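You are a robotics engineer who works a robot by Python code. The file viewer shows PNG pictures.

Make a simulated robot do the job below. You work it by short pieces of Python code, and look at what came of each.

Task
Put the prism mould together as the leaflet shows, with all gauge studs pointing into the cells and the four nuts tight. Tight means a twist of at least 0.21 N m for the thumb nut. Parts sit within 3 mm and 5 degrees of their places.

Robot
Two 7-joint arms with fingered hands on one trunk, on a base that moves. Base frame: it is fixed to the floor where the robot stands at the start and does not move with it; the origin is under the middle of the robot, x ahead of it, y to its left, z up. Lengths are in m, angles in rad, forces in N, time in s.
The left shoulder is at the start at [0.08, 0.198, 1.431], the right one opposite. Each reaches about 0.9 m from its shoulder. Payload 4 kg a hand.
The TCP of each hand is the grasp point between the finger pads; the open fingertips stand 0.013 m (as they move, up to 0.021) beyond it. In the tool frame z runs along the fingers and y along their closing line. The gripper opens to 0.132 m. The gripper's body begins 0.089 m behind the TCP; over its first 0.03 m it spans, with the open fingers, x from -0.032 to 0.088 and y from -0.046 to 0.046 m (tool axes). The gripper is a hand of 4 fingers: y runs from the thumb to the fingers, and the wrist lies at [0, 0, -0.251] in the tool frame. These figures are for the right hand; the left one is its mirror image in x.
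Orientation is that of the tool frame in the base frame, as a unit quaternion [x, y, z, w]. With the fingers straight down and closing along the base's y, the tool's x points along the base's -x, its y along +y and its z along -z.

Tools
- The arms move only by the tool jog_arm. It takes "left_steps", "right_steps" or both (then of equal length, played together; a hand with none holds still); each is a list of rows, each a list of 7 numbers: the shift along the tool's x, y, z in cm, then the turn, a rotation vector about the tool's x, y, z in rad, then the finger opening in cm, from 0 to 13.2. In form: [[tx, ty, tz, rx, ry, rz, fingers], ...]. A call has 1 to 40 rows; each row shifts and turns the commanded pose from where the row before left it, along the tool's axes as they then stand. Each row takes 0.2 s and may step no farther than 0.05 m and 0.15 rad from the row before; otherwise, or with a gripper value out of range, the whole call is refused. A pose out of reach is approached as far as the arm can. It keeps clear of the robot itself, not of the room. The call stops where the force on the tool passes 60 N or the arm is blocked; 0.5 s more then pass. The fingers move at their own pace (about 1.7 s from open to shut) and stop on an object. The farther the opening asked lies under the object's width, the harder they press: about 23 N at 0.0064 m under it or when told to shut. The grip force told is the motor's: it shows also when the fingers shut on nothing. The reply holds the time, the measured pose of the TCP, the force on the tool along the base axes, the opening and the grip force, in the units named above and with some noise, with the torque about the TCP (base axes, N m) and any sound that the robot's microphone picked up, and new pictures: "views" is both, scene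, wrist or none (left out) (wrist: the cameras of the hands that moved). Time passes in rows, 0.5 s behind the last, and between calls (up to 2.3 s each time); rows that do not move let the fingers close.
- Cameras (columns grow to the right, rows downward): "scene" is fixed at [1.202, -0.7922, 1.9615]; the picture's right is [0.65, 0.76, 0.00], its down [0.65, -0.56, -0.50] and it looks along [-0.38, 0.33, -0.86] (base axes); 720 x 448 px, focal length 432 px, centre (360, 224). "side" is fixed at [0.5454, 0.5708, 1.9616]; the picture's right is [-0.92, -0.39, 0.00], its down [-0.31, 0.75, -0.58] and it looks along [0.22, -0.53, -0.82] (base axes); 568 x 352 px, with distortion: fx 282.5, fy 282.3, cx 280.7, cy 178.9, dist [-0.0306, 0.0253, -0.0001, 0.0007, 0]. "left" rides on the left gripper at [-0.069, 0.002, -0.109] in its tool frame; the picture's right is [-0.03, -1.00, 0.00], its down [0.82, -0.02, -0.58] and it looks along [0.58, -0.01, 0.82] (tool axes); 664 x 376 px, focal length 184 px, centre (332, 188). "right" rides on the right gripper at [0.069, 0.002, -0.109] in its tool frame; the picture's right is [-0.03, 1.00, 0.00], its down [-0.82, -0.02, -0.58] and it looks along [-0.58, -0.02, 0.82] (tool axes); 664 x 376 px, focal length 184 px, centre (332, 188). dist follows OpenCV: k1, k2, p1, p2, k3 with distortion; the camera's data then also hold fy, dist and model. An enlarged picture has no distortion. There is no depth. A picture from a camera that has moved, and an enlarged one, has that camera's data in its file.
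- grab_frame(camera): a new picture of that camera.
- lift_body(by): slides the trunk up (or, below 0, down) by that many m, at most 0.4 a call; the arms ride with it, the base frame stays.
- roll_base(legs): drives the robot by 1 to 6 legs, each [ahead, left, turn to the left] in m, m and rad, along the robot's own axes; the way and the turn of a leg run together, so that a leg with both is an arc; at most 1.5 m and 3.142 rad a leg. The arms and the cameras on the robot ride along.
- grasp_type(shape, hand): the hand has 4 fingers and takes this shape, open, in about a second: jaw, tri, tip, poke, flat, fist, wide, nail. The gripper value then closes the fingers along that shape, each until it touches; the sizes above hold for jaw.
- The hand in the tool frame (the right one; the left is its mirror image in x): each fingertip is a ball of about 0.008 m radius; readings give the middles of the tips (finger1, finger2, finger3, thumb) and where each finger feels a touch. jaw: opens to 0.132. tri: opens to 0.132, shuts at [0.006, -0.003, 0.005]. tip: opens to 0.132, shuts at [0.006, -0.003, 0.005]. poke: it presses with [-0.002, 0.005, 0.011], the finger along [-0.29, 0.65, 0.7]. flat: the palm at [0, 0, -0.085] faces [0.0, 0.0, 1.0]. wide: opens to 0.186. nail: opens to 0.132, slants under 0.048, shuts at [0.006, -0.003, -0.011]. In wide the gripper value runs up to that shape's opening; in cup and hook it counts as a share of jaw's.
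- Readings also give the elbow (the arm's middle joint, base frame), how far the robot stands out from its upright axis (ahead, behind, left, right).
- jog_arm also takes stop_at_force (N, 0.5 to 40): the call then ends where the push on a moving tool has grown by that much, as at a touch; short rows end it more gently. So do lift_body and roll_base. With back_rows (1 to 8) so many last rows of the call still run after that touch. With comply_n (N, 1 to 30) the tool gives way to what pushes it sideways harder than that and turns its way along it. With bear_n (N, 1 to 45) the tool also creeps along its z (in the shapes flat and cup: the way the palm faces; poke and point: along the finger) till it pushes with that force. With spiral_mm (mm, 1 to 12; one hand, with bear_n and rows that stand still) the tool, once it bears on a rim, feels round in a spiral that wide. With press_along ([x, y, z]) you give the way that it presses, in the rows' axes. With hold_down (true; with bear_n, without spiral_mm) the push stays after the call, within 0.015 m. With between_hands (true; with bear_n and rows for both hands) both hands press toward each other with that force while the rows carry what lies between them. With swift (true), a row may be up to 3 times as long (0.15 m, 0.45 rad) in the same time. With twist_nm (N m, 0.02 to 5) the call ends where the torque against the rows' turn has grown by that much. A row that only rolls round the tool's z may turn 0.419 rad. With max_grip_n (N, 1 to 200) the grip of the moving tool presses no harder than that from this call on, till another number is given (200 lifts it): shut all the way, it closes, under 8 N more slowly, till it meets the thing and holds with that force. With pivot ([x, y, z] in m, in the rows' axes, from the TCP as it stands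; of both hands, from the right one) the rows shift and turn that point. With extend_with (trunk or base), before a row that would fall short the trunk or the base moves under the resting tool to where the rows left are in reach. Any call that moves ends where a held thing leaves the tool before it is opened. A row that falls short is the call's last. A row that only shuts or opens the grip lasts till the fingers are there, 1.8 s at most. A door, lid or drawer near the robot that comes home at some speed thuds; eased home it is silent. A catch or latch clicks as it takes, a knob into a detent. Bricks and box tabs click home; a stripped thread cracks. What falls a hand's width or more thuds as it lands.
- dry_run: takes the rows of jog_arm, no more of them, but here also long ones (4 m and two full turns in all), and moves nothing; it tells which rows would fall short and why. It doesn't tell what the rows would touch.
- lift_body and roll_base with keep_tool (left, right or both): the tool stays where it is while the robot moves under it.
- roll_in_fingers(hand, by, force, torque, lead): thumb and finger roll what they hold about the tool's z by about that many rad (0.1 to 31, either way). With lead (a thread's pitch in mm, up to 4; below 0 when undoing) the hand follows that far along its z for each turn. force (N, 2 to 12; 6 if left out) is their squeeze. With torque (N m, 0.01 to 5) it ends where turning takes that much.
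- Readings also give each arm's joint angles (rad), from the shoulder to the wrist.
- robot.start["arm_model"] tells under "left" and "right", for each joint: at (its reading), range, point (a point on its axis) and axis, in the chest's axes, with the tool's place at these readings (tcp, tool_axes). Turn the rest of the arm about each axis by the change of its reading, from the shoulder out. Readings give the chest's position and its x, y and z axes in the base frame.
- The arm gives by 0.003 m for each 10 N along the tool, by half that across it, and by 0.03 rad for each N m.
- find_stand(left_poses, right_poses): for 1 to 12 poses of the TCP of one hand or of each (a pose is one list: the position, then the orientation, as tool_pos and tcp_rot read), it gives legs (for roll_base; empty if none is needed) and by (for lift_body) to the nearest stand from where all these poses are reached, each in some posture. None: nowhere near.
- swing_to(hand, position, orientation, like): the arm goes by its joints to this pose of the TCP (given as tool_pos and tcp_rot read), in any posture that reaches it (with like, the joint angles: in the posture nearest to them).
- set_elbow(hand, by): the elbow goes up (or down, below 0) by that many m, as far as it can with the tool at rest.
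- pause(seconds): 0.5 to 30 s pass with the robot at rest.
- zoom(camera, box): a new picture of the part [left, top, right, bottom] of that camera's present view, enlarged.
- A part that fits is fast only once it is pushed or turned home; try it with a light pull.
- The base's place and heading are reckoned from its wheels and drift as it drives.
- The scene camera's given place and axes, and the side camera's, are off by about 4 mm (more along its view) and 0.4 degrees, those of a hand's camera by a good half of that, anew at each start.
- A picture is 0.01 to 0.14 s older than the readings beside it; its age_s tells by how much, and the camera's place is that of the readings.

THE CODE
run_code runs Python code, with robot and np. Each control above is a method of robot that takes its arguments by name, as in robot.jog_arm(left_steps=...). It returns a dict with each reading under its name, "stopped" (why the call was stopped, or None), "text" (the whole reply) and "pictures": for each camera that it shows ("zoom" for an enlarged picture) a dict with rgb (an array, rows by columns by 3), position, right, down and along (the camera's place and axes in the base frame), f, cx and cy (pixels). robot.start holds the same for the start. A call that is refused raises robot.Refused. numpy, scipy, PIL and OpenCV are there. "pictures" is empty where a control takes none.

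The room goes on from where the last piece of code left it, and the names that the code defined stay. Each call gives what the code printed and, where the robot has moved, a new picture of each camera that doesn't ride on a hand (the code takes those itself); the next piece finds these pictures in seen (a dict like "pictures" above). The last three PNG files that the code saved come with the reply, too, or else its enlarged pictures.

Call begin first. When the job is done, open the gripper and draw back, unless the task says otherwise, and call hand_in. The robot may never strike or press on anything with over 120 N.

Request:
begin()

```text
The code runs in /workdir/runs/start0.
t: 0.0
left_tool_pos: [0.5269, -0.0489, 0.9869]
left_tcp_rot: [0.0, 1.0, 0.0, -0.001]
left_ft_force: [-0.3, 0.1, 0.1]
left_wrist_torque: [-0.01, 0.02, 0.01]
left_finger_gap: 0.132
left_finger_force: 0.2
left_shape: jaw
left_fingertips: [[-0.0181, 0.0742, 0.0056], [0.0183, 0.0734, 0.0051], [0.0182, -0.0735, 0.0046], [-0.0174, -0.0736, 0.0052]]
left_joint angles: [-0.501, 0.564, -0.002, 1.367, 2.159, 2.499, -2.053]
left_elbow: [0.2638, 0.0979, 1.1637]
right_tool_pos: [0.2961, -0.4238, 1.0543]
right_tcp_rot: [0.0, 1.0, 0.001, 0.001]
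right_ft_force: [0.3, 0.2, 0.2]
right_wrist_torque: [0.0, 0.0, -0.02]
right_finger_gap: 0.1319
right_finger_force: 0.0
right_shape: jaw
right_fingertips: [[0.0188, 0.074, 0.0047], [-0.0185, 0.0747, 0.0055], [-0.0176, -0.0737, 0.0046], [0.0178, -0.074, 0.0046]]
right_joint angles: [0.812, -0.716, 1.405, 1.367, 1.866, 2.841, -0.518]
right_elbow: [0.098, -0.2158, 1.1986]
trunk travel left (down, up): [-0.84, 0.0]
robot x, y, heading: [-0.0009, 0.0012, 0.002]
stands out: [0.622, 0.275, 0.288, 0.507]
chest position: [0.0023, -0.002, 1.4289]
chest axes: [[1.0, 0.0, -0.0018], [0.0, 1.0, 0.0011], [0.0018, -0.0011, 1.0]]
at 0 s; pictures: scene, side
```

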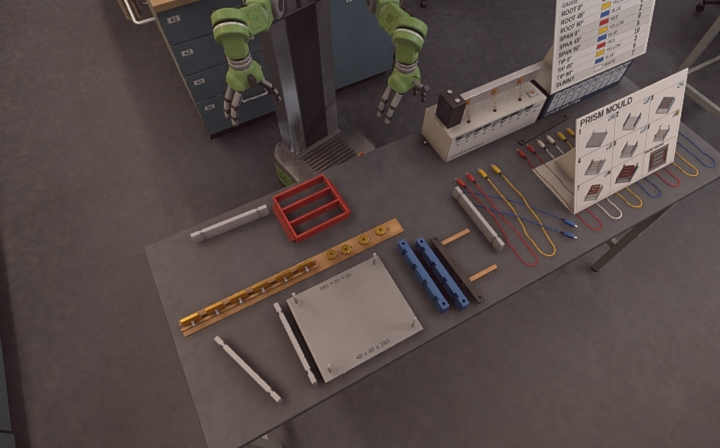

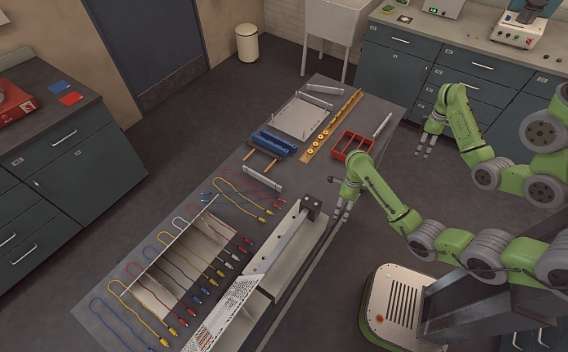

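```python
print(robot.start.keys())
from PIL import Image
def sv(p,name):
    Image.fromarray(p['rgb']).save(name)
z=robot.zoom(camera='scene',box=[560,60,700,220]); 
print(z.keys(), z['pictures']['zoom']['rgb'].shape)
sv(z['pictures']['zoom'],'a.png')
z=robot.zoom(camera='scene',box=[160,160,420,340]); sv(z['pictures']['zoom'],'b.png')
z=robot.zoom(camera='scene',box=[340,160,560,340]); sv(z['pictures']['zoom'],'c.png')
print(robot.start['arm_model'])
print({k:v for k,v in z['pictures']['zoom'].items() if k!='rgb'})
```

```text
dict_keys(['stopped', 'text', 't', 'left_tool_pos', 'left_tcp_rot', 'left_ft_force', 'left_wrist_torque', 'left_finger_gap', 'left_finger_force', 'left_shape', 'left_fingertips', 'left_joint angles', 'left_elbow', 'right_tool_pos', 'right_tcp_rot', 'right_ft_force', 'right_wrist_torque', 'right_finger_gap', 'right_finger_force', 'right_shape', 'right_fingertips', 'right_joint angles', 'right_elbow', 'trunk travel left (down, up)', 'robot x, y, heading', 'stands out', 'chest position', 'chest axes', 'pictures', 'arm_model'])
dict_keys(['stopped', 'text', '2.80 times; it has an f, cx and cy of its own', 'pictures']) (448, 720, 3)
{'left': {'at': [-0.50161, 0.56374, -0.0014, 1.36677, 2.1581, 2.49861, -2.05251], 'range': [[-1.8675, 1.8675], [-1.15192, 2.16421], [-0.45379, 1.65806], [0.03491, 2.56563], [-2.86234, 2.86234], [-2.86234, 2.86234], [-3.00197, 3.00197]], 'point': [[0.0772, 0.1993, 0.1001], [0.0774, 0.1992, 0.0001], [0.1563, 0.1559, -0.1417], [0.2618, 0.098, -0.2643], [0.353, 0.048, -0.2636], [0.5233, -0.0454, -0.1904], [0.5235, -0.0455, -0.2604]], 'axis': [[-0.0018, 0.0011, 1.0], [-0.4808, -0.8768, 0.0001], [-0.4808, -0.8768, 0.0001], [-0.4808, -0.8768, 0.0001], [-0.8205, 0.4499, -0.3527], [-0.4026, 0.7681, 0.498], [-0.0027, 0.0014, 1.0]],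 'slides': [False, False, False, False, False, False, False], 'tcp': [0.524, -0.0457, -0.4417], 'tool_axes': [[-1.0, 0.0, -0.0027], [0.0, 1.0, -0.0014], [0.0027, -0.0014, -1.0]]}, 'right': {'at': [0.81228, -0.71593, 1.40586, 1.36677, 1.86488, 2.84157, -0.51854], 'range': [[-1.8675, 1.8675], [-1.15192, 2.16421], [-0.45379, 1.65806], [0.03491, 2.56563], [-2.86234, 2.86234], [-2.86234, 2.86234], [-3.00197, 3.00197]], 'point': [[0.0772, -0.1958, 0.1006], [0.0774, -0.1959, 0.0005], [0.0018, -0.116, -0.1264], [0.0946, -0.2139, -0.2328], [0.1656, -0.2888, -0.2188], [0.2916, -0.4219, -0.1215], [0.2918, -0.422, -0.1915]], 'axis': [[0.0018, -0.0011, -1.0], [-0.7259, -0.6878, -0.0005], [-0.7259, -0.6878, -0.0005], [-0.7259, -0.6878, -0.0005], [0.6074, -0.6413, 0.4688], [0.7535, -0.4298, -0.4974], [0.0029, -0.0014, -1.0]], 'slides': [False, False, False, False, False, False, False], 'tcp': [0.2923, -0.4222, -0.3729], 'tool_axes': [[-1.0, 0.0, -0.0029], [0.0, 1.0, -0.0013], [0.0029, -0.0014, -1.0]]}}
{'position': array([ 1.202 , -0.7922,  1.9615]), 'right': array([0.6527, 0.7576, 0.    ]), 'down': array([ 0.6543, -0.5637, -0.504 ]), 'along': array([-0.3819,  0.329 , -0.8637]), 'f': 1075.5, 'cx': 136.0, 'cy': 159.3, 'age_s': 0.11}
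at 0 s; pictures: a.png, b.png, c.png
```

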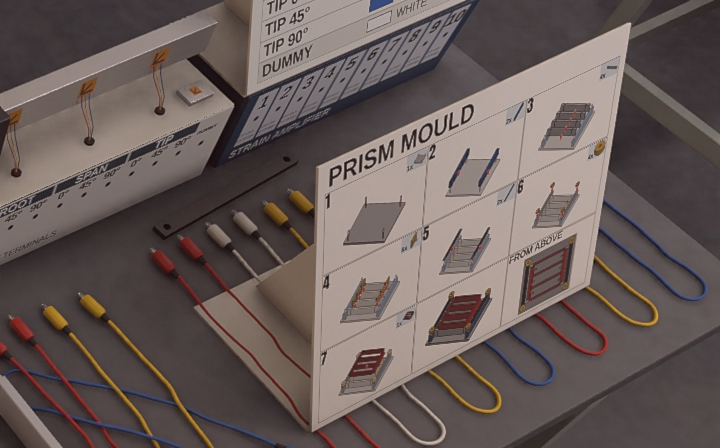

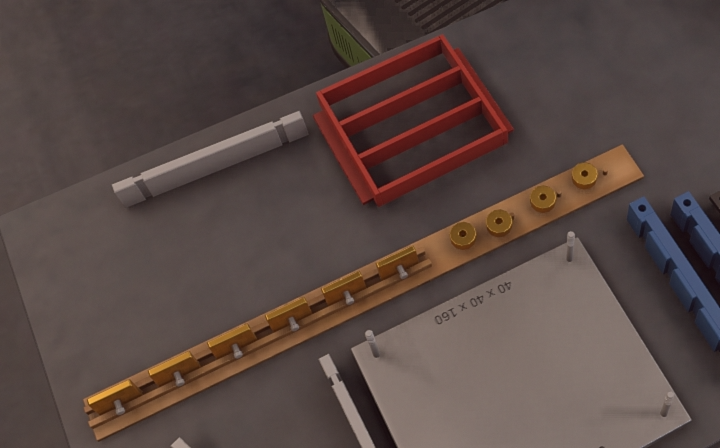

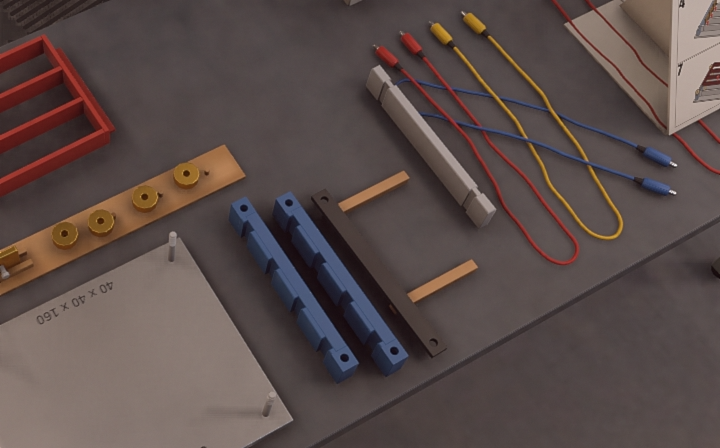

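```python
def zm(cam,box,name):
    z=robot.zoom(camera=cam,box=box); p=z['pictures']['zoom']; sv(p,name); return p
zm('scene',[570,100,650,160],'a.png')
zm('scene',[570,145,650,210],'b.png')
zm('scene',[615,75,695,140],'c.png')
```

```text
at 0 s; pictures: a.png, b.png, c.png
```

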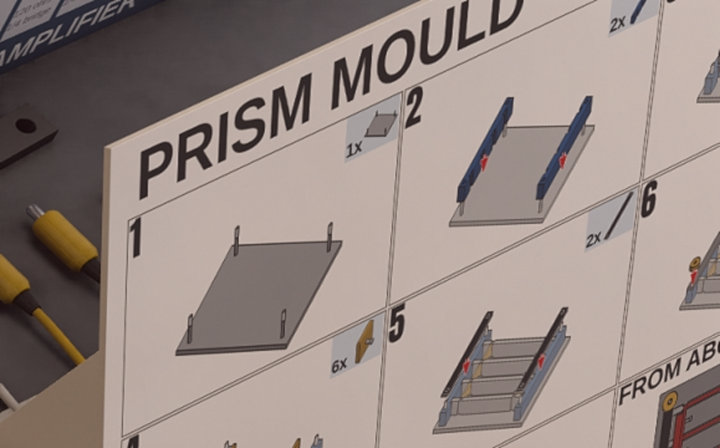

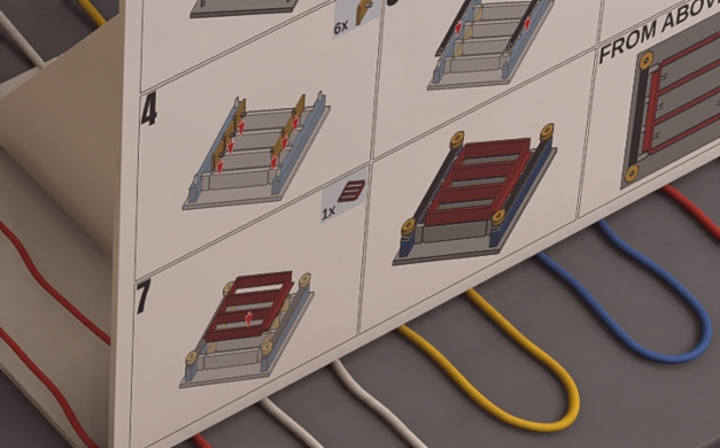

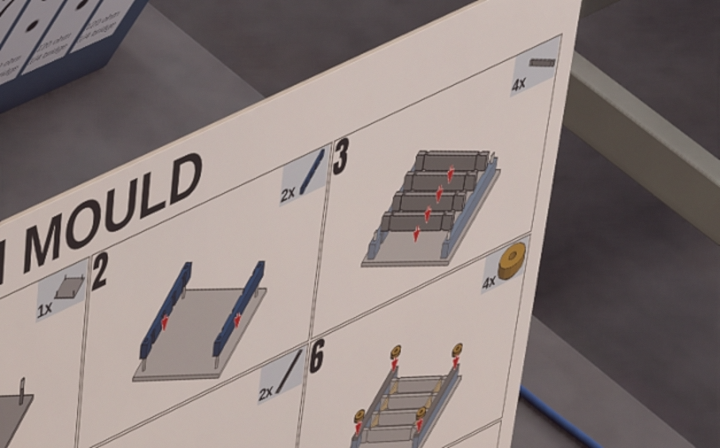

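```python
import cv2
def mosaic(cam,box,S=6):
    # stitch a S-times picture of the box
    W,H={'scene':(720,448),'side':(568,352),'left':(664,376),'right':(664,376)}[cam]
    base=robot.grab_frame(camera=cam)['pictures'][cam]
    w,h=W/S,H/S
    x0,y0,x1,y1=box
    out=np.zeros((int((y1-y0)*S),int((x1-x0)*S),3),np.float32); wt=np.zeros(out.shape[:2],np.float32)
    nx=int(np.ceil((x1-x0)/(w*0.97))); ny=int(np.ceil((y1-y0)/(h*0.97)))
    xs=np.linspace(x0,max(x0,x1-w),nx); ys=np.linspace(y0,max(y0,y1-h),ny)
    for x in xs:
        for y in ys:
            p=robot.zoom(camera=cam,box=[float(x),float(y),float(x+w),float(y+h)])['pictures']['zoom']
            s=base['f']*S/p['f']
            M=np.array([[s,0,(base['cx']-x0)*S-s*p['cx']],[0,s,(base['cy']-y0)*S-s*p['cy']]])
            im=cv2.warpAffine(p['rgb'].astype(np.float32),M,out.shape[1::-1],flags=cv2.INTER_CUBIC)
            m=cv2.warpAffine(np.ones(p['rgb'].shape[:2],np.float32),M,out.shape[1::-1])>0.999
            out+=im*m[...,None]; wt+=m
    out/=np.maximum(wt,1e-6)[...,None]
    P=dict(base); P['rgb']=np.clip(out,0,255).astype(np.uint8); P['f']=base['f']*S; P['cx']=(base['cx']-x0)*S; P['cy']=(base['cy']-y0)*S
    return P
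L=mosaic('scene',[565,60,695,220])
sv(L,'a.png'); print(L['rgb'].shape)
src=(np.array([[577,119],[688,68],[675,160],[575,213]])-[565,60])*6
Hm=cv2.getPerspectiveTransform(src.astype(np.float32),np.float32([[0,0],[1500,0],[1500,1200],[0,1200]]))
im=cv2.warpPerspective(L['rgb'],Hm,(1500,1200),flags=cv2.INTER_CUBIC)
im=np.clip(im*1.4,0,255).astype(np.uint8)
Image.fromarray(im).save('b.png')
```

```text
(960, 780, 3)
at 0 s; pictures: a.png, b.png
```

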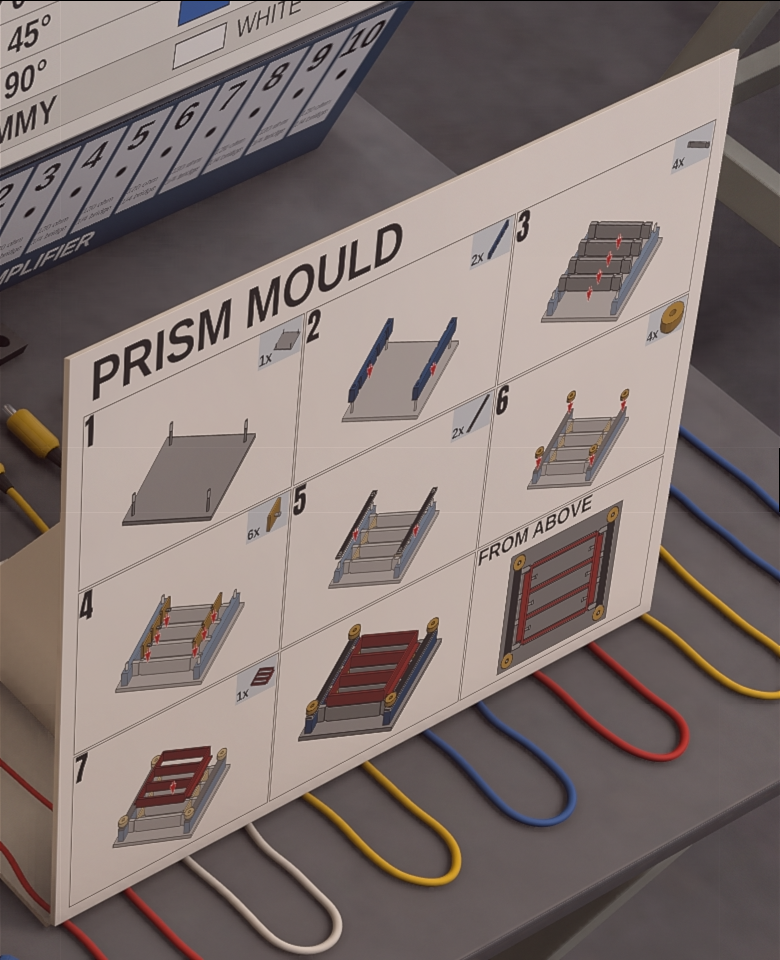

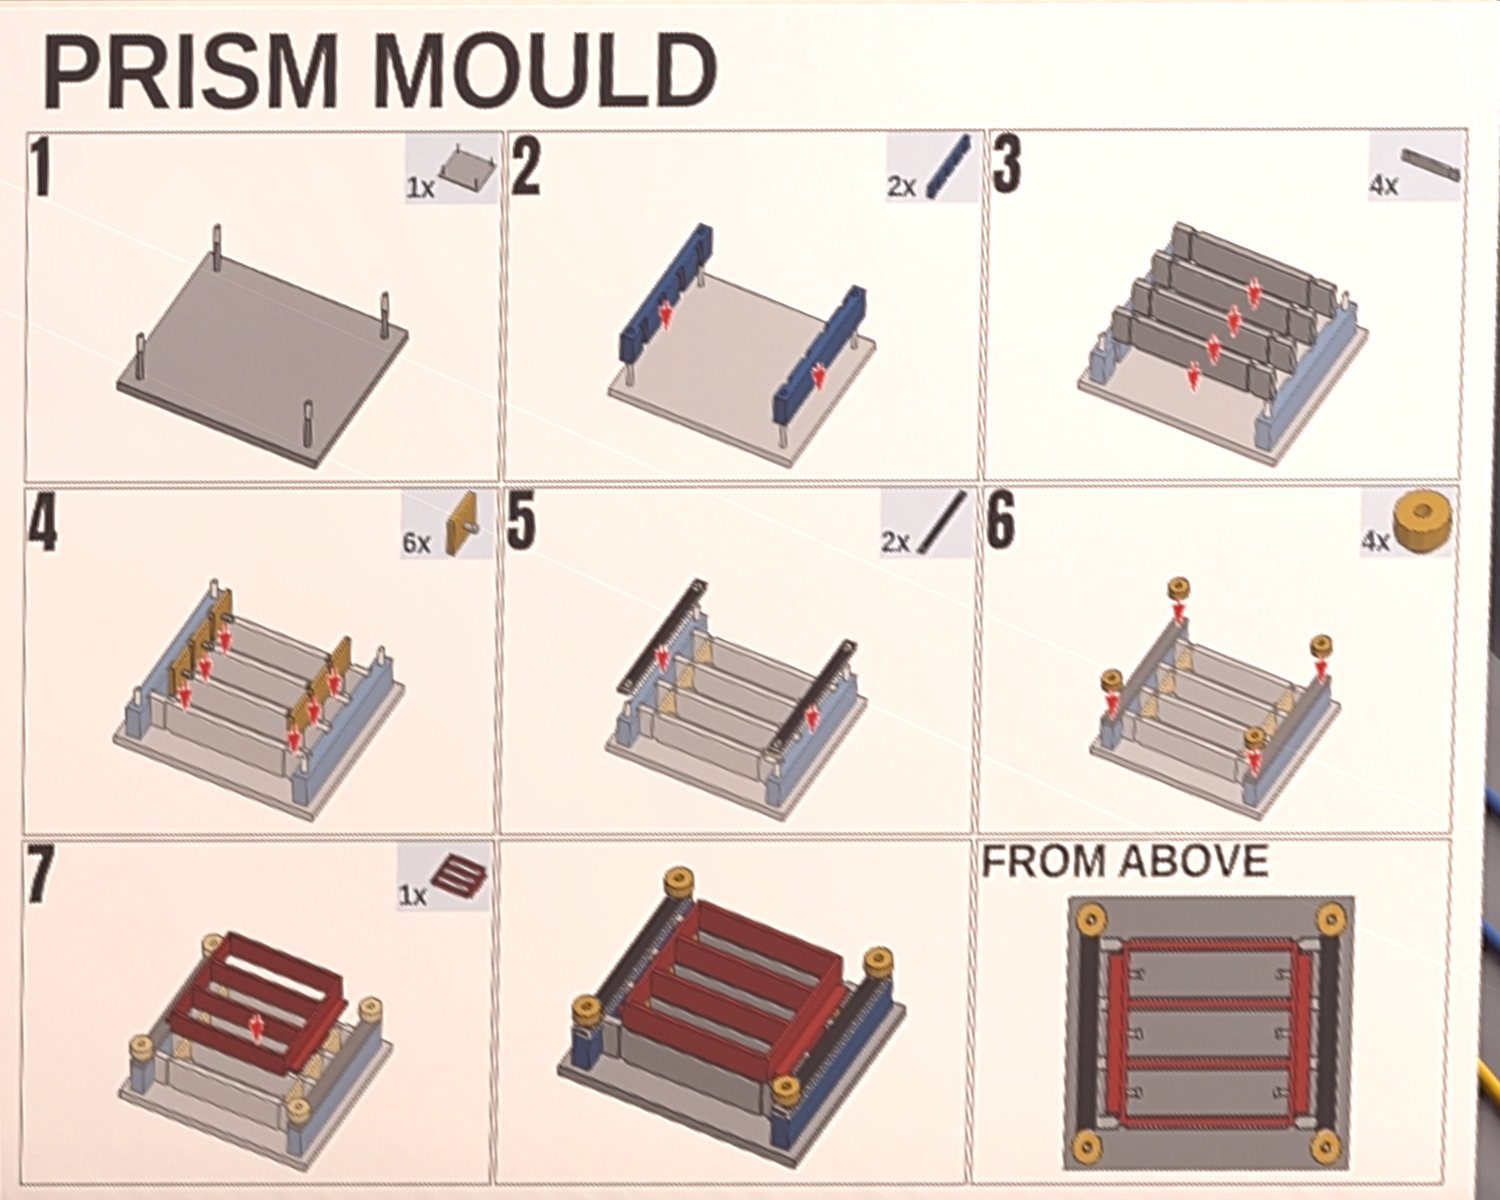

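```python
def bright(im,g=1.5): return np.clip(im.astype(np.float32)*g,0,255).astype(np.uint8)
SC0=mosaic('scene',[135,100,620,448])
print(SC0['rgb'].shape)
Image.fromarray(bright(SC0['rgb'][350:2000,200:1700])).save('a.png')
Image.fromarray(bright(SC0['rgb'][0:1400,1400:2900])).save('b.png')
SD0=mosaic('side',[180,70,420,260])
Image.fromarray(bright(SD0['rgb'])).save('c.png')
print({k:v for k,v in SD0.items() if k!='rgb'})
```

```text
(2088, 2910, 3)
{'position': array([0.5454, 0.5708, 1.9616]), 'right': array([-0.9229, -0.3852,  0.    ]), 'down': array([-0.3148,  0.7543, -0.5761]), 'along': array([ 0.2219, -0.5317, -0.8174]), 'f': 1695.0, 'cx': 604.1999999999999, 'cy': 653.4000000000001, 'fy': 282.3, 'dist': array([-0.0306,  0.0253, -0.0001,  0.0007,  0.    ]), 'model': 'radial', 'age_s': 0.099}
at 0 s; pictures: a.png, b.png, c.png
```

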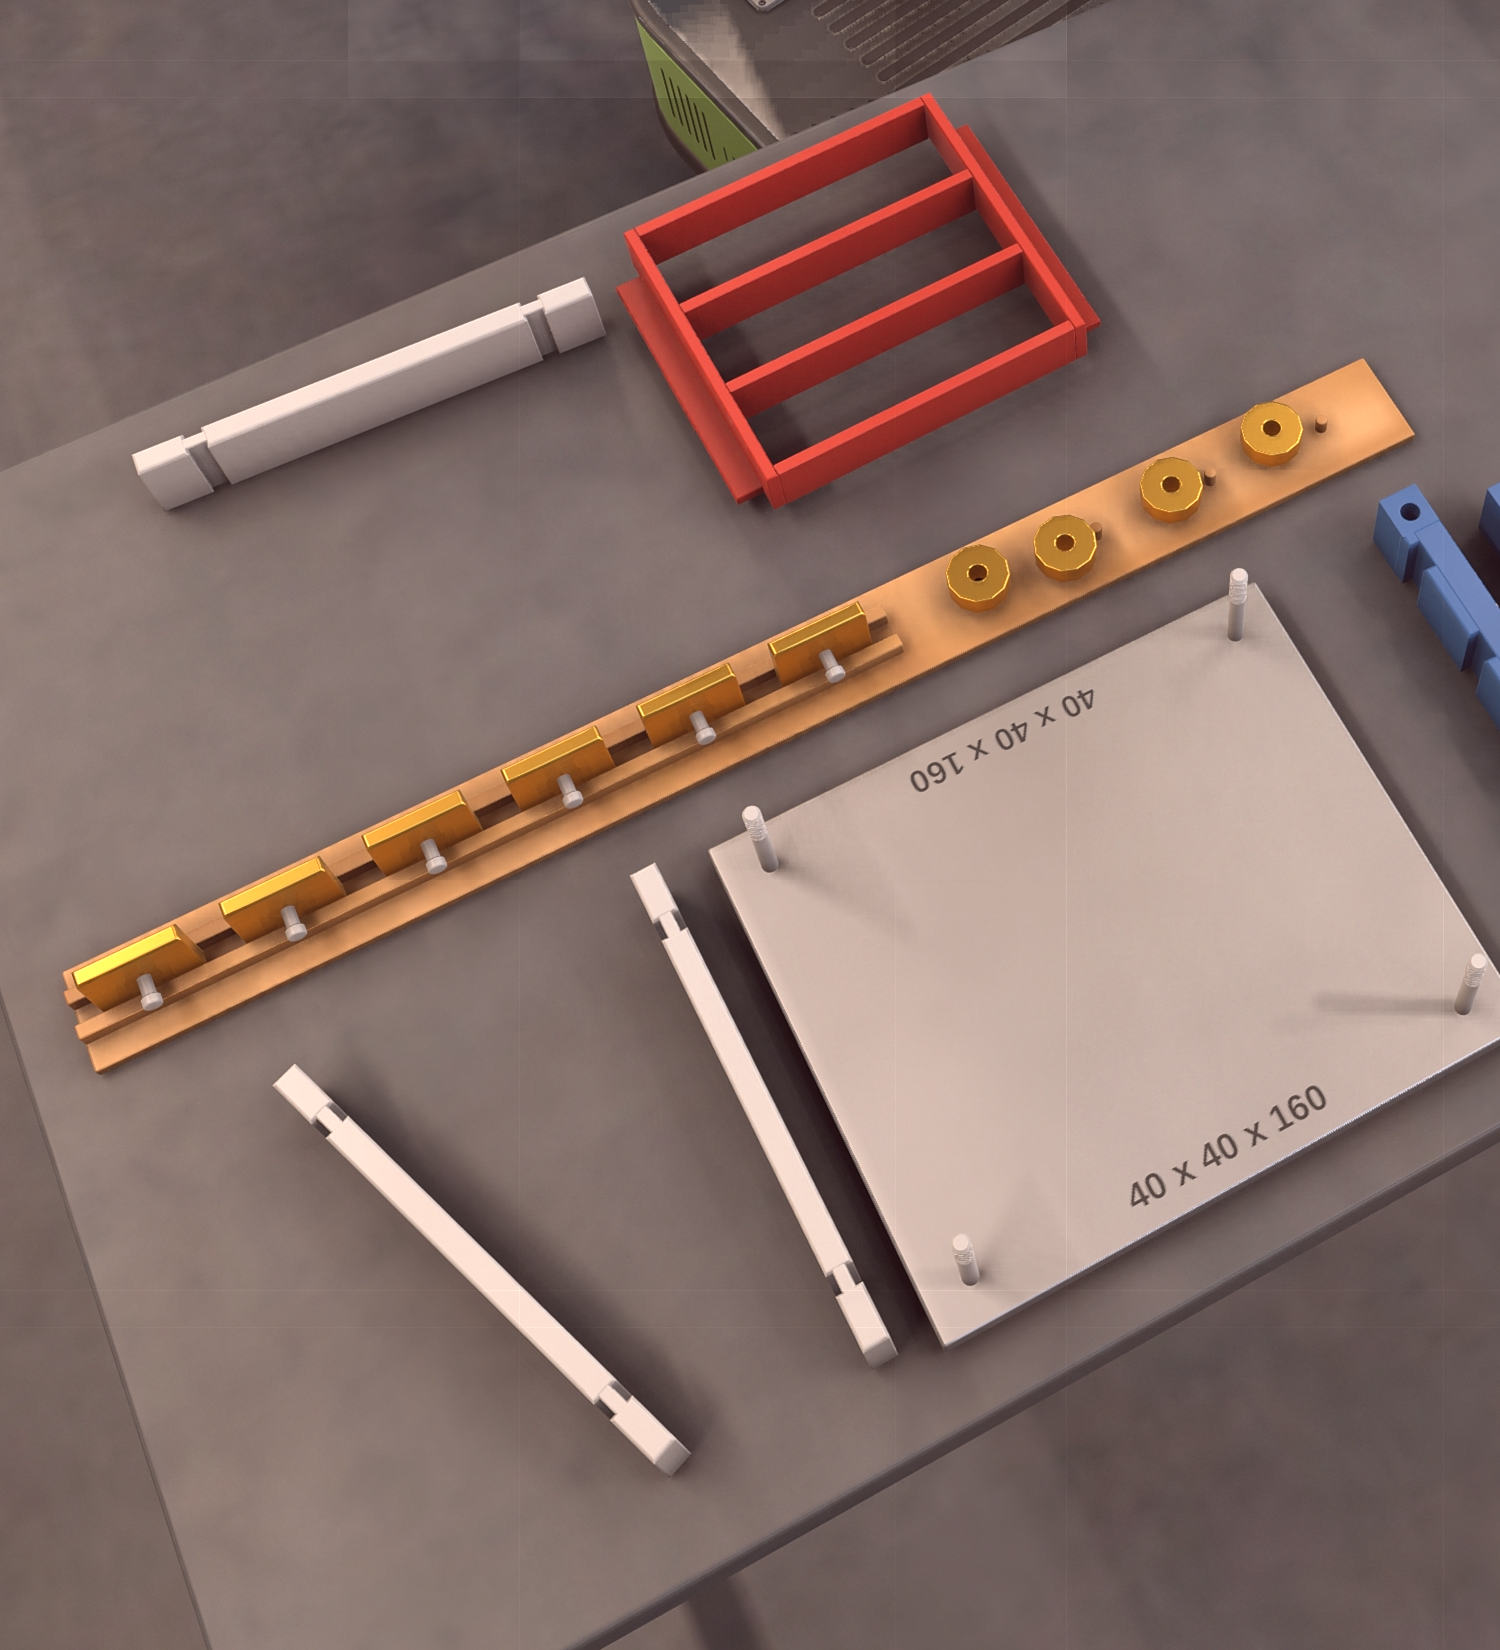

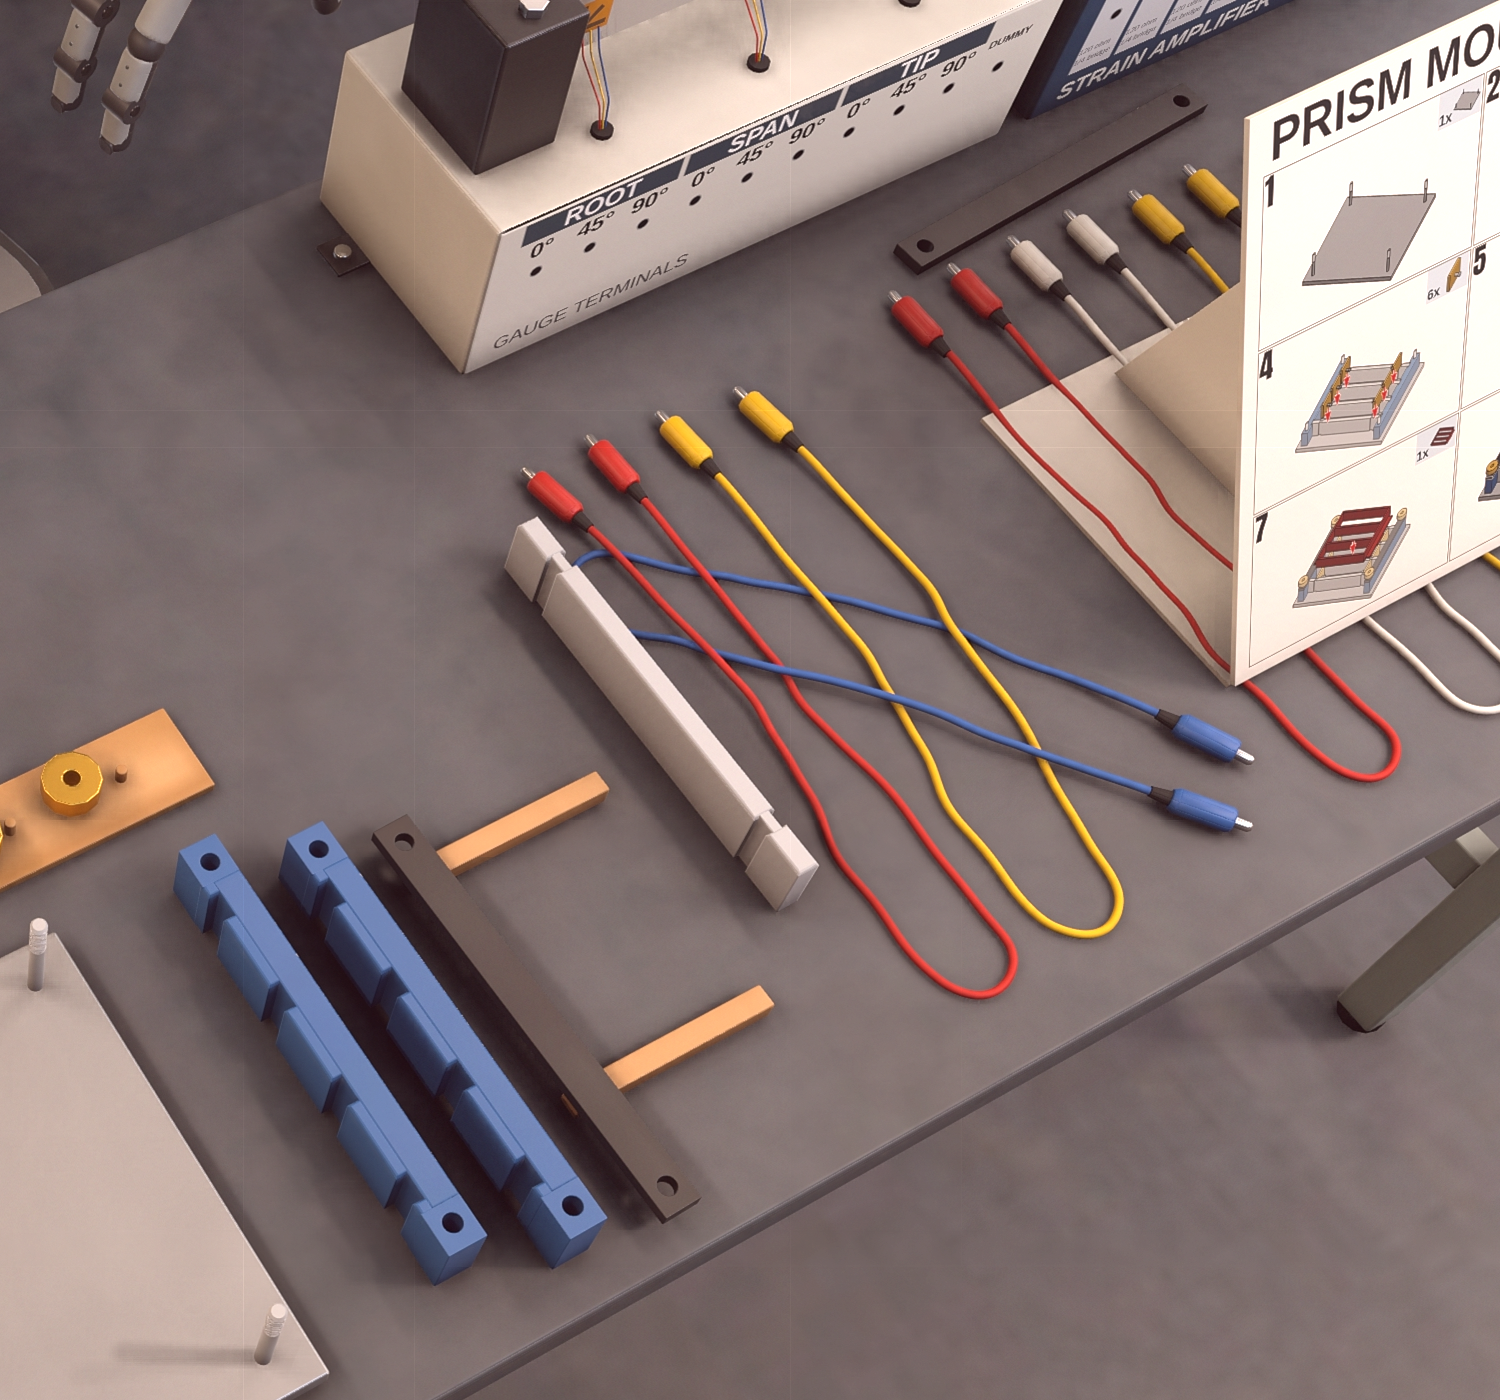

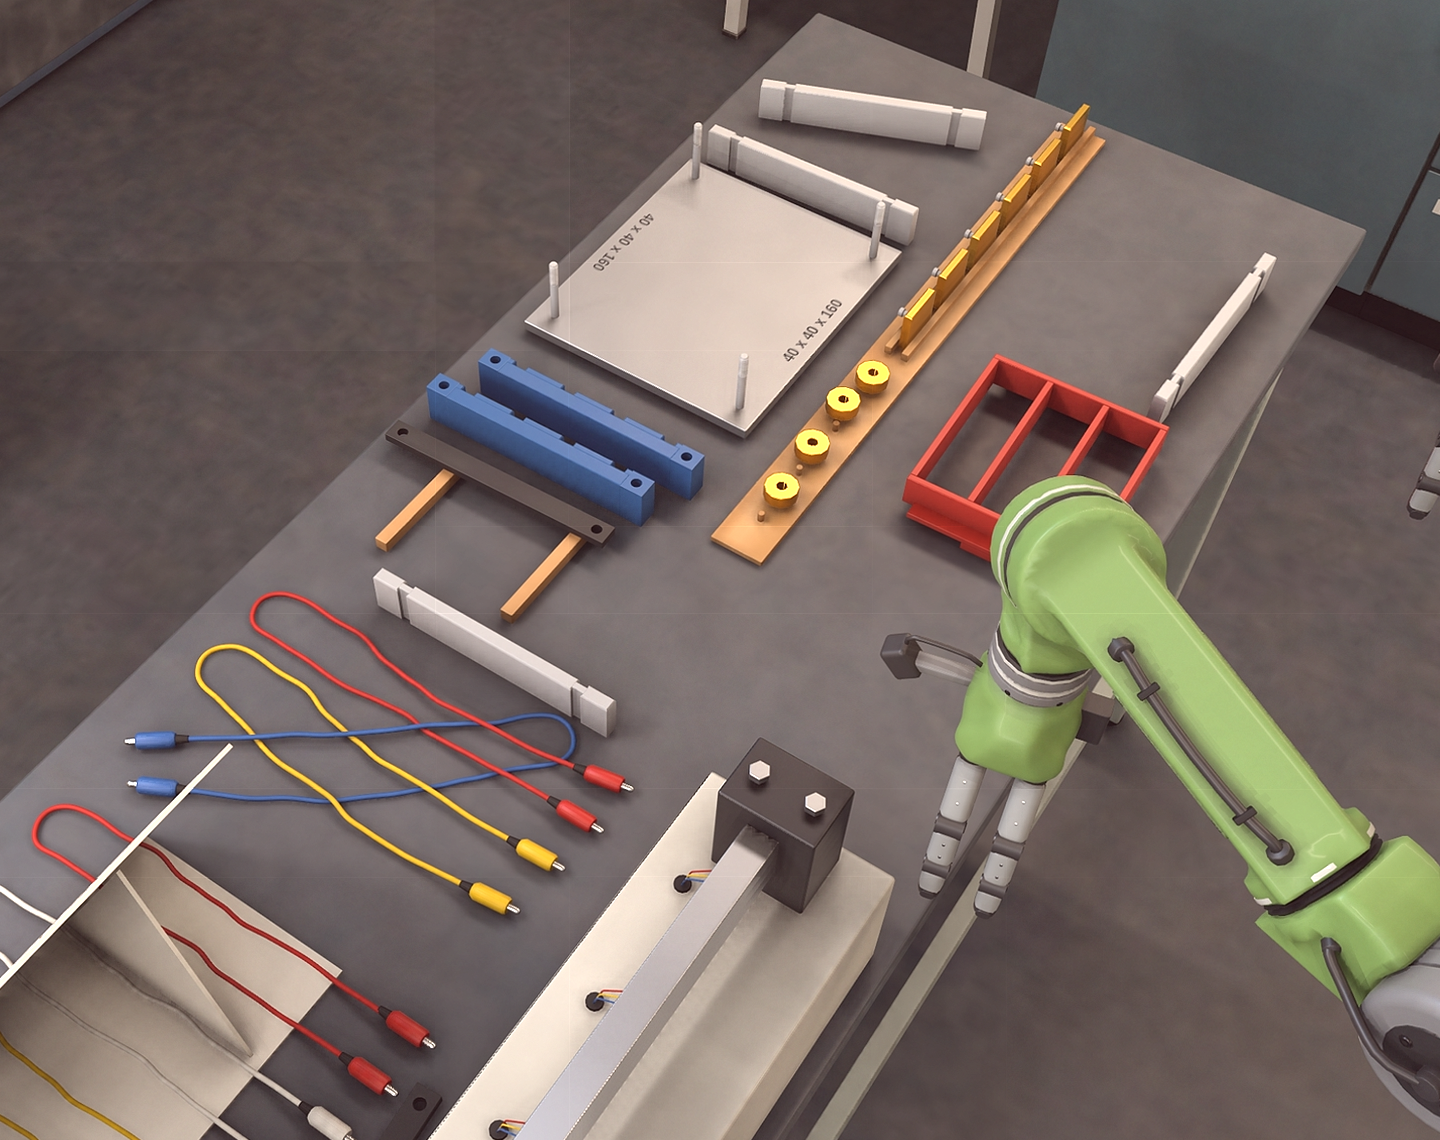

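```python
def ray(P,uv):
    d=np.array(P['along'])+np.array(P['right'])*(uv[0]-P['cx'])/P['f']+np.array(P['down'])*(uv[1]-P['cy'])/P['f']
    return np.array(P['position'],float),d/np.linalg.norm(d)
def tri(*obs):
    A=np.zeros((3,3));b=np.zeros(3);R=[]
    for P,uv in obs:
        o,d=ray(P,uv);M=np.eye(3)-np.outer(d,d);A+=M;b+=M@o;R.append((o,M))
    x=np.linalg.solve(A,b)
    return x,max(np.linalg.norm(M@(x-o)) for o,M in R)
def onz(P,uv,z):
    o,d=ray(P,uv);return o+d*(z-o[2])/d[2]
def proj(P,X):
    X=np.asarray(X,float)-np.array(P['position'])
    z=X@np.array(P['along'])
    return np.stack([P['cx']+P['f']*(X@np.array(P['right']))/z,P['cy']+P['f']*(X@np.array(P['down']))/z],-1)
np.set_printoptions(precision=4,suppress=True,linewidth=160)
A=lambda u,v:(u+200,v+350); B=lambda u,v:(u+1400,v)
pts={'pinT1':(A(752,815),(880,205)),'pinT2':(A(1238,577),(744,357)),'pinT3':(A(1477,962),(553,265)),'pinT4':(A(962,1243),(698,126)),
'pinB1':(A(769,866),(874,256)),'pinB2':(A(1235,635),(739,406)),'pinB3':(A(1463,1008),(555,315)),'pinB4':(A(969,1279),(696,177)),
'nut1':(A(977,572),(873,372)),'nut2':(A(1065,542),(843,399)),'nut3':(A(1171,484),(812,442)),'nut4':(A(1271,428),(781,485)),
'w1a':(B(209,861),(686,456)),'w1b':(B(452,1222),(495,359)),'w2a':(B(318,848),(636,482)),'w2b':(B(572,1205),(443,385)),
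'bar1a':(B(404,840),(597,529)),'bar1b':(B(667,1186),(402,431)),'bar2a':(B(925,245),(419,1104)),
'rack':(A(1414,434),(712,538)),'rack2':(A(1363,359),(760,563)),'red1':(A(773,483),(998,356)),'red2':(A(625,235),(1168,427)),
'plateC2':(A(1255,583),(745,432)),'plateC3':(B(328,1372),(525,322))}
for k,(a,b) in pts.items():
    x,e=tri((SC0,a),(SD0,b));print(k,x,round(e,4))
```

```text
pinT1 [ 0.7885 -0.6608  0.9282] 0.0028
pinT2 [ 0.8381 -0.4311  0.927 ] 0.0033
pinT3 [ 1.0337 -0.4737  0.9272] 0.0027
pinT4 [ 0.9833 -0.7035  0.9278] 0.0029
pinB1 [ 0.7873 -0.6618  0.8667] 0.0038
pinB2 [ 0.8386 -0.4311  0.8669] 0.0034
pinB3 [ 1.034  -0.474   0.8666] 0.0033
pinB4 [ 0.9832 -0.705   0.8662] 0.0032
nut1 [ 0.74   -0.5043  0.8786] 0.0034
nut2 [ 0.7545 -0.4633  0.8783] 0.0034
nut3 [ 0.7635 -0.4054  0.8779] 0.0035
nut4 [ 0.772  -0.3491  0.8782] 0.0034
w1a [ 0.8529 -0.3363  0.8931] 0.0032
w1b [ 1.0487 -0.3783  0.893 ] 0.003
w2a [ 0.8811 -0.2933  0.8933] 0.0034
w2b [ 1.0774 -0.3331  0.8923] 0.0027
bar1a [ 0.8983 -0.2499  0.8728] 0.0037
bar1b [ 1.0963 -0.2864  0.8727] 0.0031
bar2a [0.821  0.2442 0.8592] 0.0044
rack [ 0.8111 -0.2898  0.8566] 0.004
rack2 [ 0.7644 -0.2796  0.8576] 0.0035
red1 [ 0.6438 -0.5515  0.8906] 0.0057
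red2 [ 0.4866 -0.5236  0.8929] 0.0039
plateC2 [ 0.8238 -0.4056  0.8651] 0.0036
plateC3 [ 1.0565 -0.4567  0.865 ] 0.0032
at 0 s; pictures: none, as the robot has not moved
```

```python
def ortho(P,z,c,size,res=0.0005,ang=0.0,grid=0.05,g=1.4):
    # picture: up = direction ang (base x if 0), left = +90deg. 
    n0,n1=int(size[0]/res),int(size[1]/res)
    a=(n0/2-np.arange(n0)-0.5)*res; b=(n1/2-np.arange(n1)-0.5)*res
    aa,bb=np.meshgrid(a,b,indexing='ij')
    ca,sa=np.cos(ang),np.sin(ang)
    X=np.stack([c[0]+ca*aa-sa*bb,c[1]+sa*aa+ca*bb,np.full_like(aa,z)],-1)
    uv=proj(P,X).astype(np.float32)
    im=bright(cv2.remap(P['rgb'],uv[...,0]-0.5,uv[...,1]-0.5,cv2.INTER_CUBIC),g).copy()
    if grid:
        off=(c[0],c[1]) if ang==0 else (0,0)
        for v in np.arange(np.ceil((off[0]-size[0]/2)/grid)*grid,off[0]+size[0]/2,grid):
            r=int(round(n0/2-(v-off[0])/res-0.5)); 
            if 0<=r<n0: im[r,::3]=(0,255,255); cv2.putText(im,'%.3f'%v,(2,r-2),0,0.4,(255,255,0),1)
        for v in np.arange(np.ceil((off[1]-size[1]/2)/grid)*grid,off[1]+size[1]/2,grid):
            r=int(round(n1/2-(v-off[1])/res-0.5)); 
            if 0<=r<n1: im[::3,r]=(0,255,255); cv2.putText(im,'%.3f'%v,(r+2,12),0,0.4,(255,255,0),1)
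    return im
Image.fromarray(ortho(SC0,0.893,(0.8,-0.3),(0.8,1.6),res=0.001,grid=0.1)).save('a.png')
Image.fromarray(ortho(SD0,0.893,(0.8,-0.3),(0.8,1.6),res=0.001,grid=0.1)).save('b.png')
S2=mosaic('side',[60,140,330,352],S=4)
Image.fromarray(bright(S2['rgb'])).save('c.png')
```

```text
at 0 s; pictures: a.png, b.png, c.png
```

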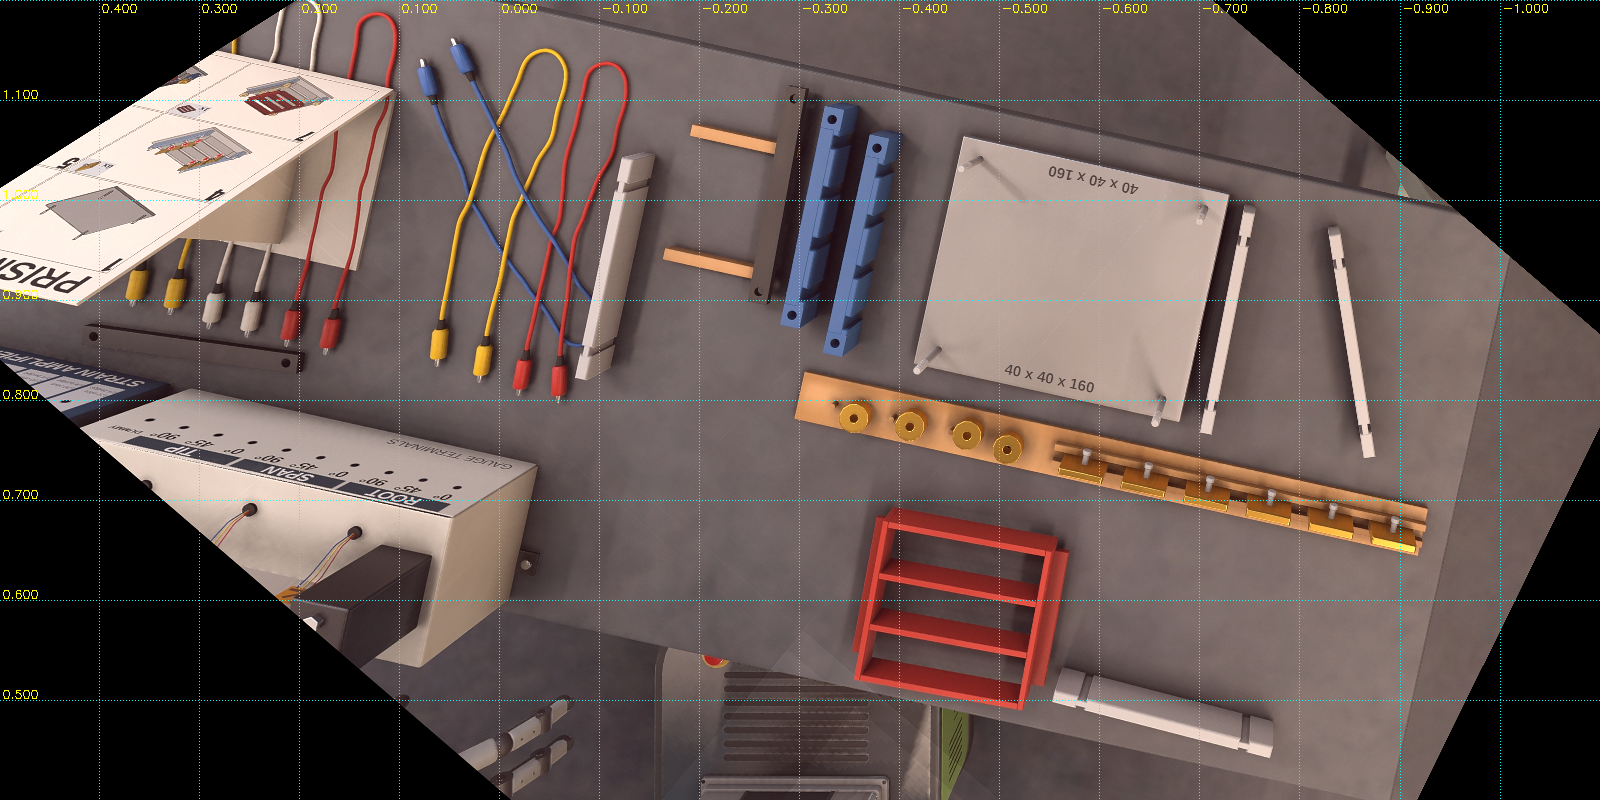

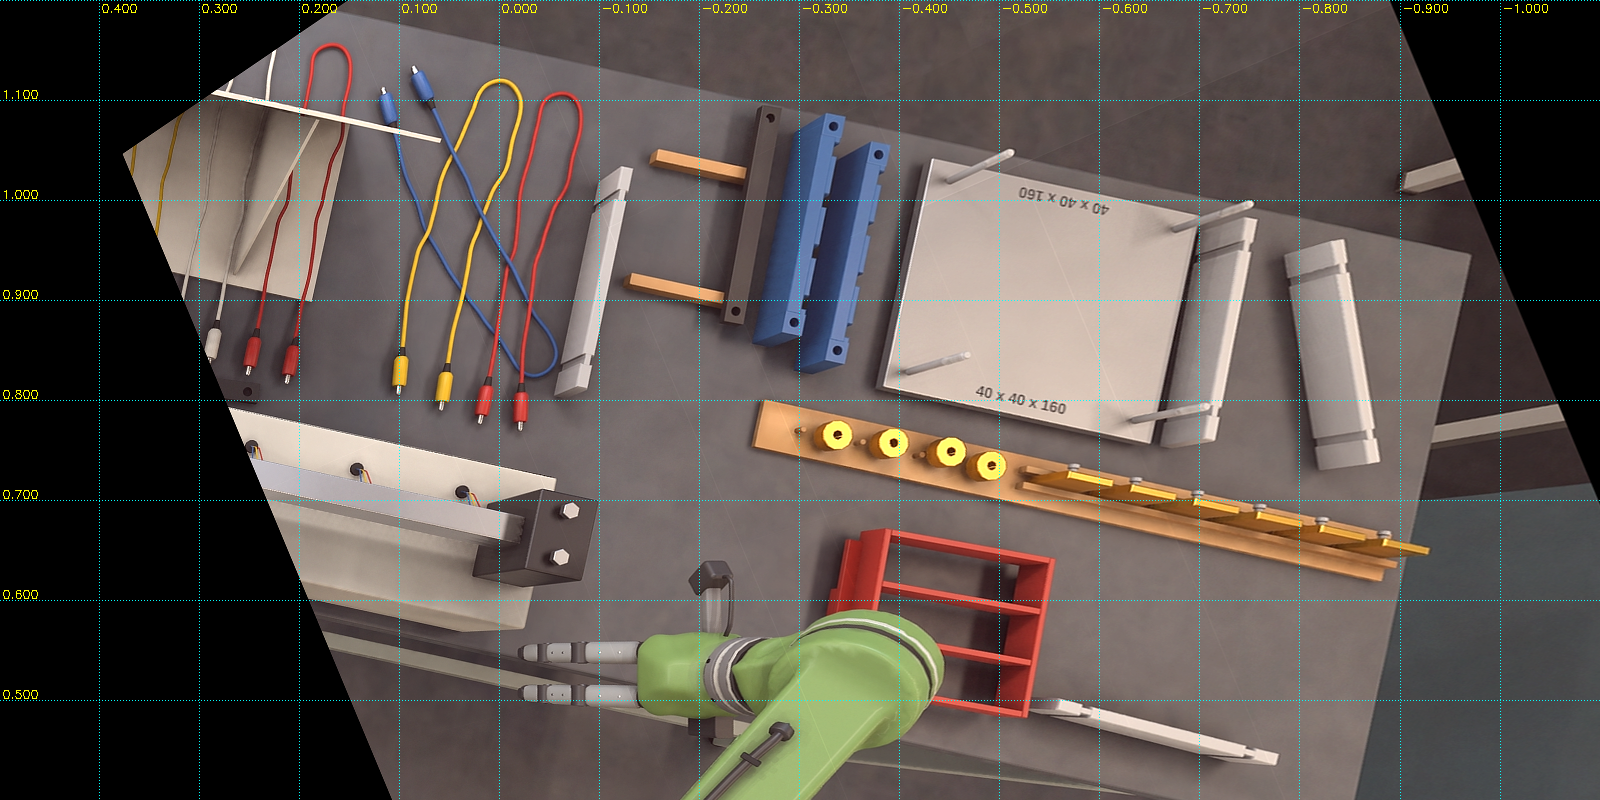

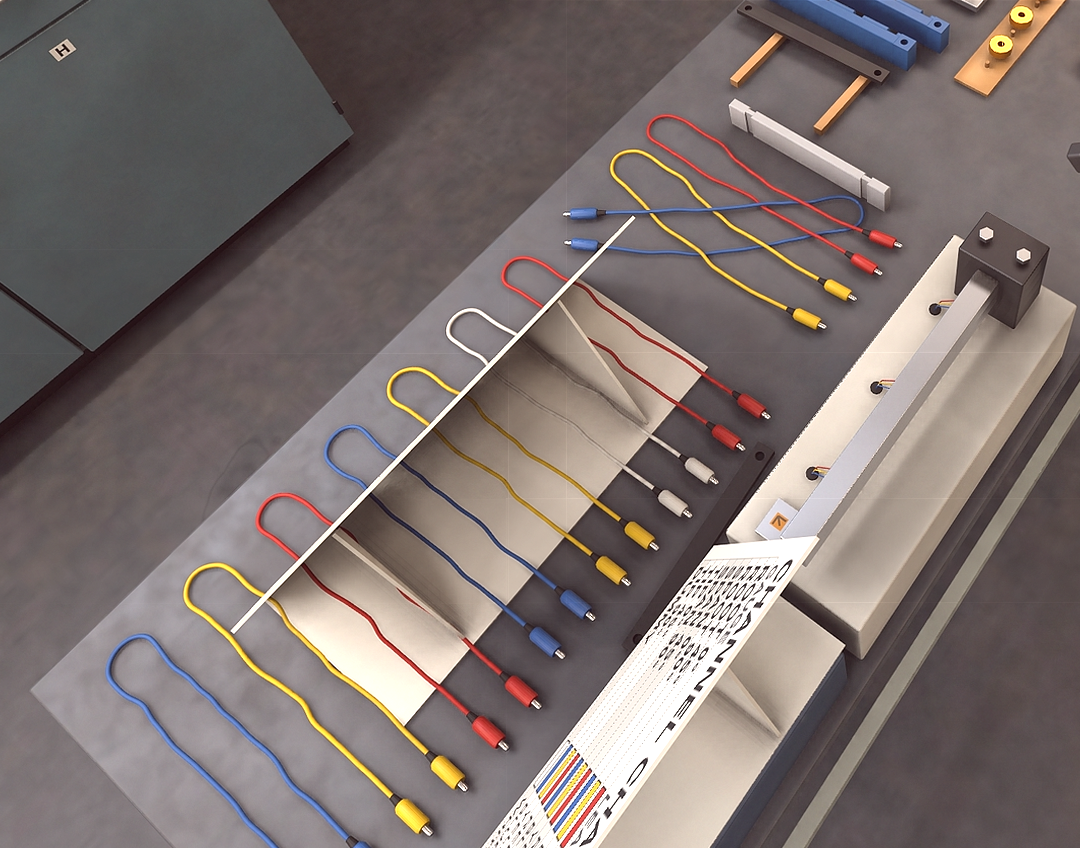

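```python
SDf=mosaic('side',[0,0,568,352],S=2.5)
Image.fromarray(bright(SDf['rgb'],1.6)).save('a.png')
SCf=mosaic('scene',[0,0,720,448],S=2)
Image.fromarray(bright(SCf['rgb'],1.7)).save('b.png')
Image.fromarray(np.hstack([ortho(SDf,0.0,(0.9,-0.6),(3.6,3.6),res=0.004,grid=0.2,g=1.8),ortho(SCf,0.0,(0.9,-0.6),(3.6,3.6),res=0.004,grid=0.2,g=1.8)])).save('c.png')
```

```text
at 0 s; pictures: a.png, b.png, c.png
```

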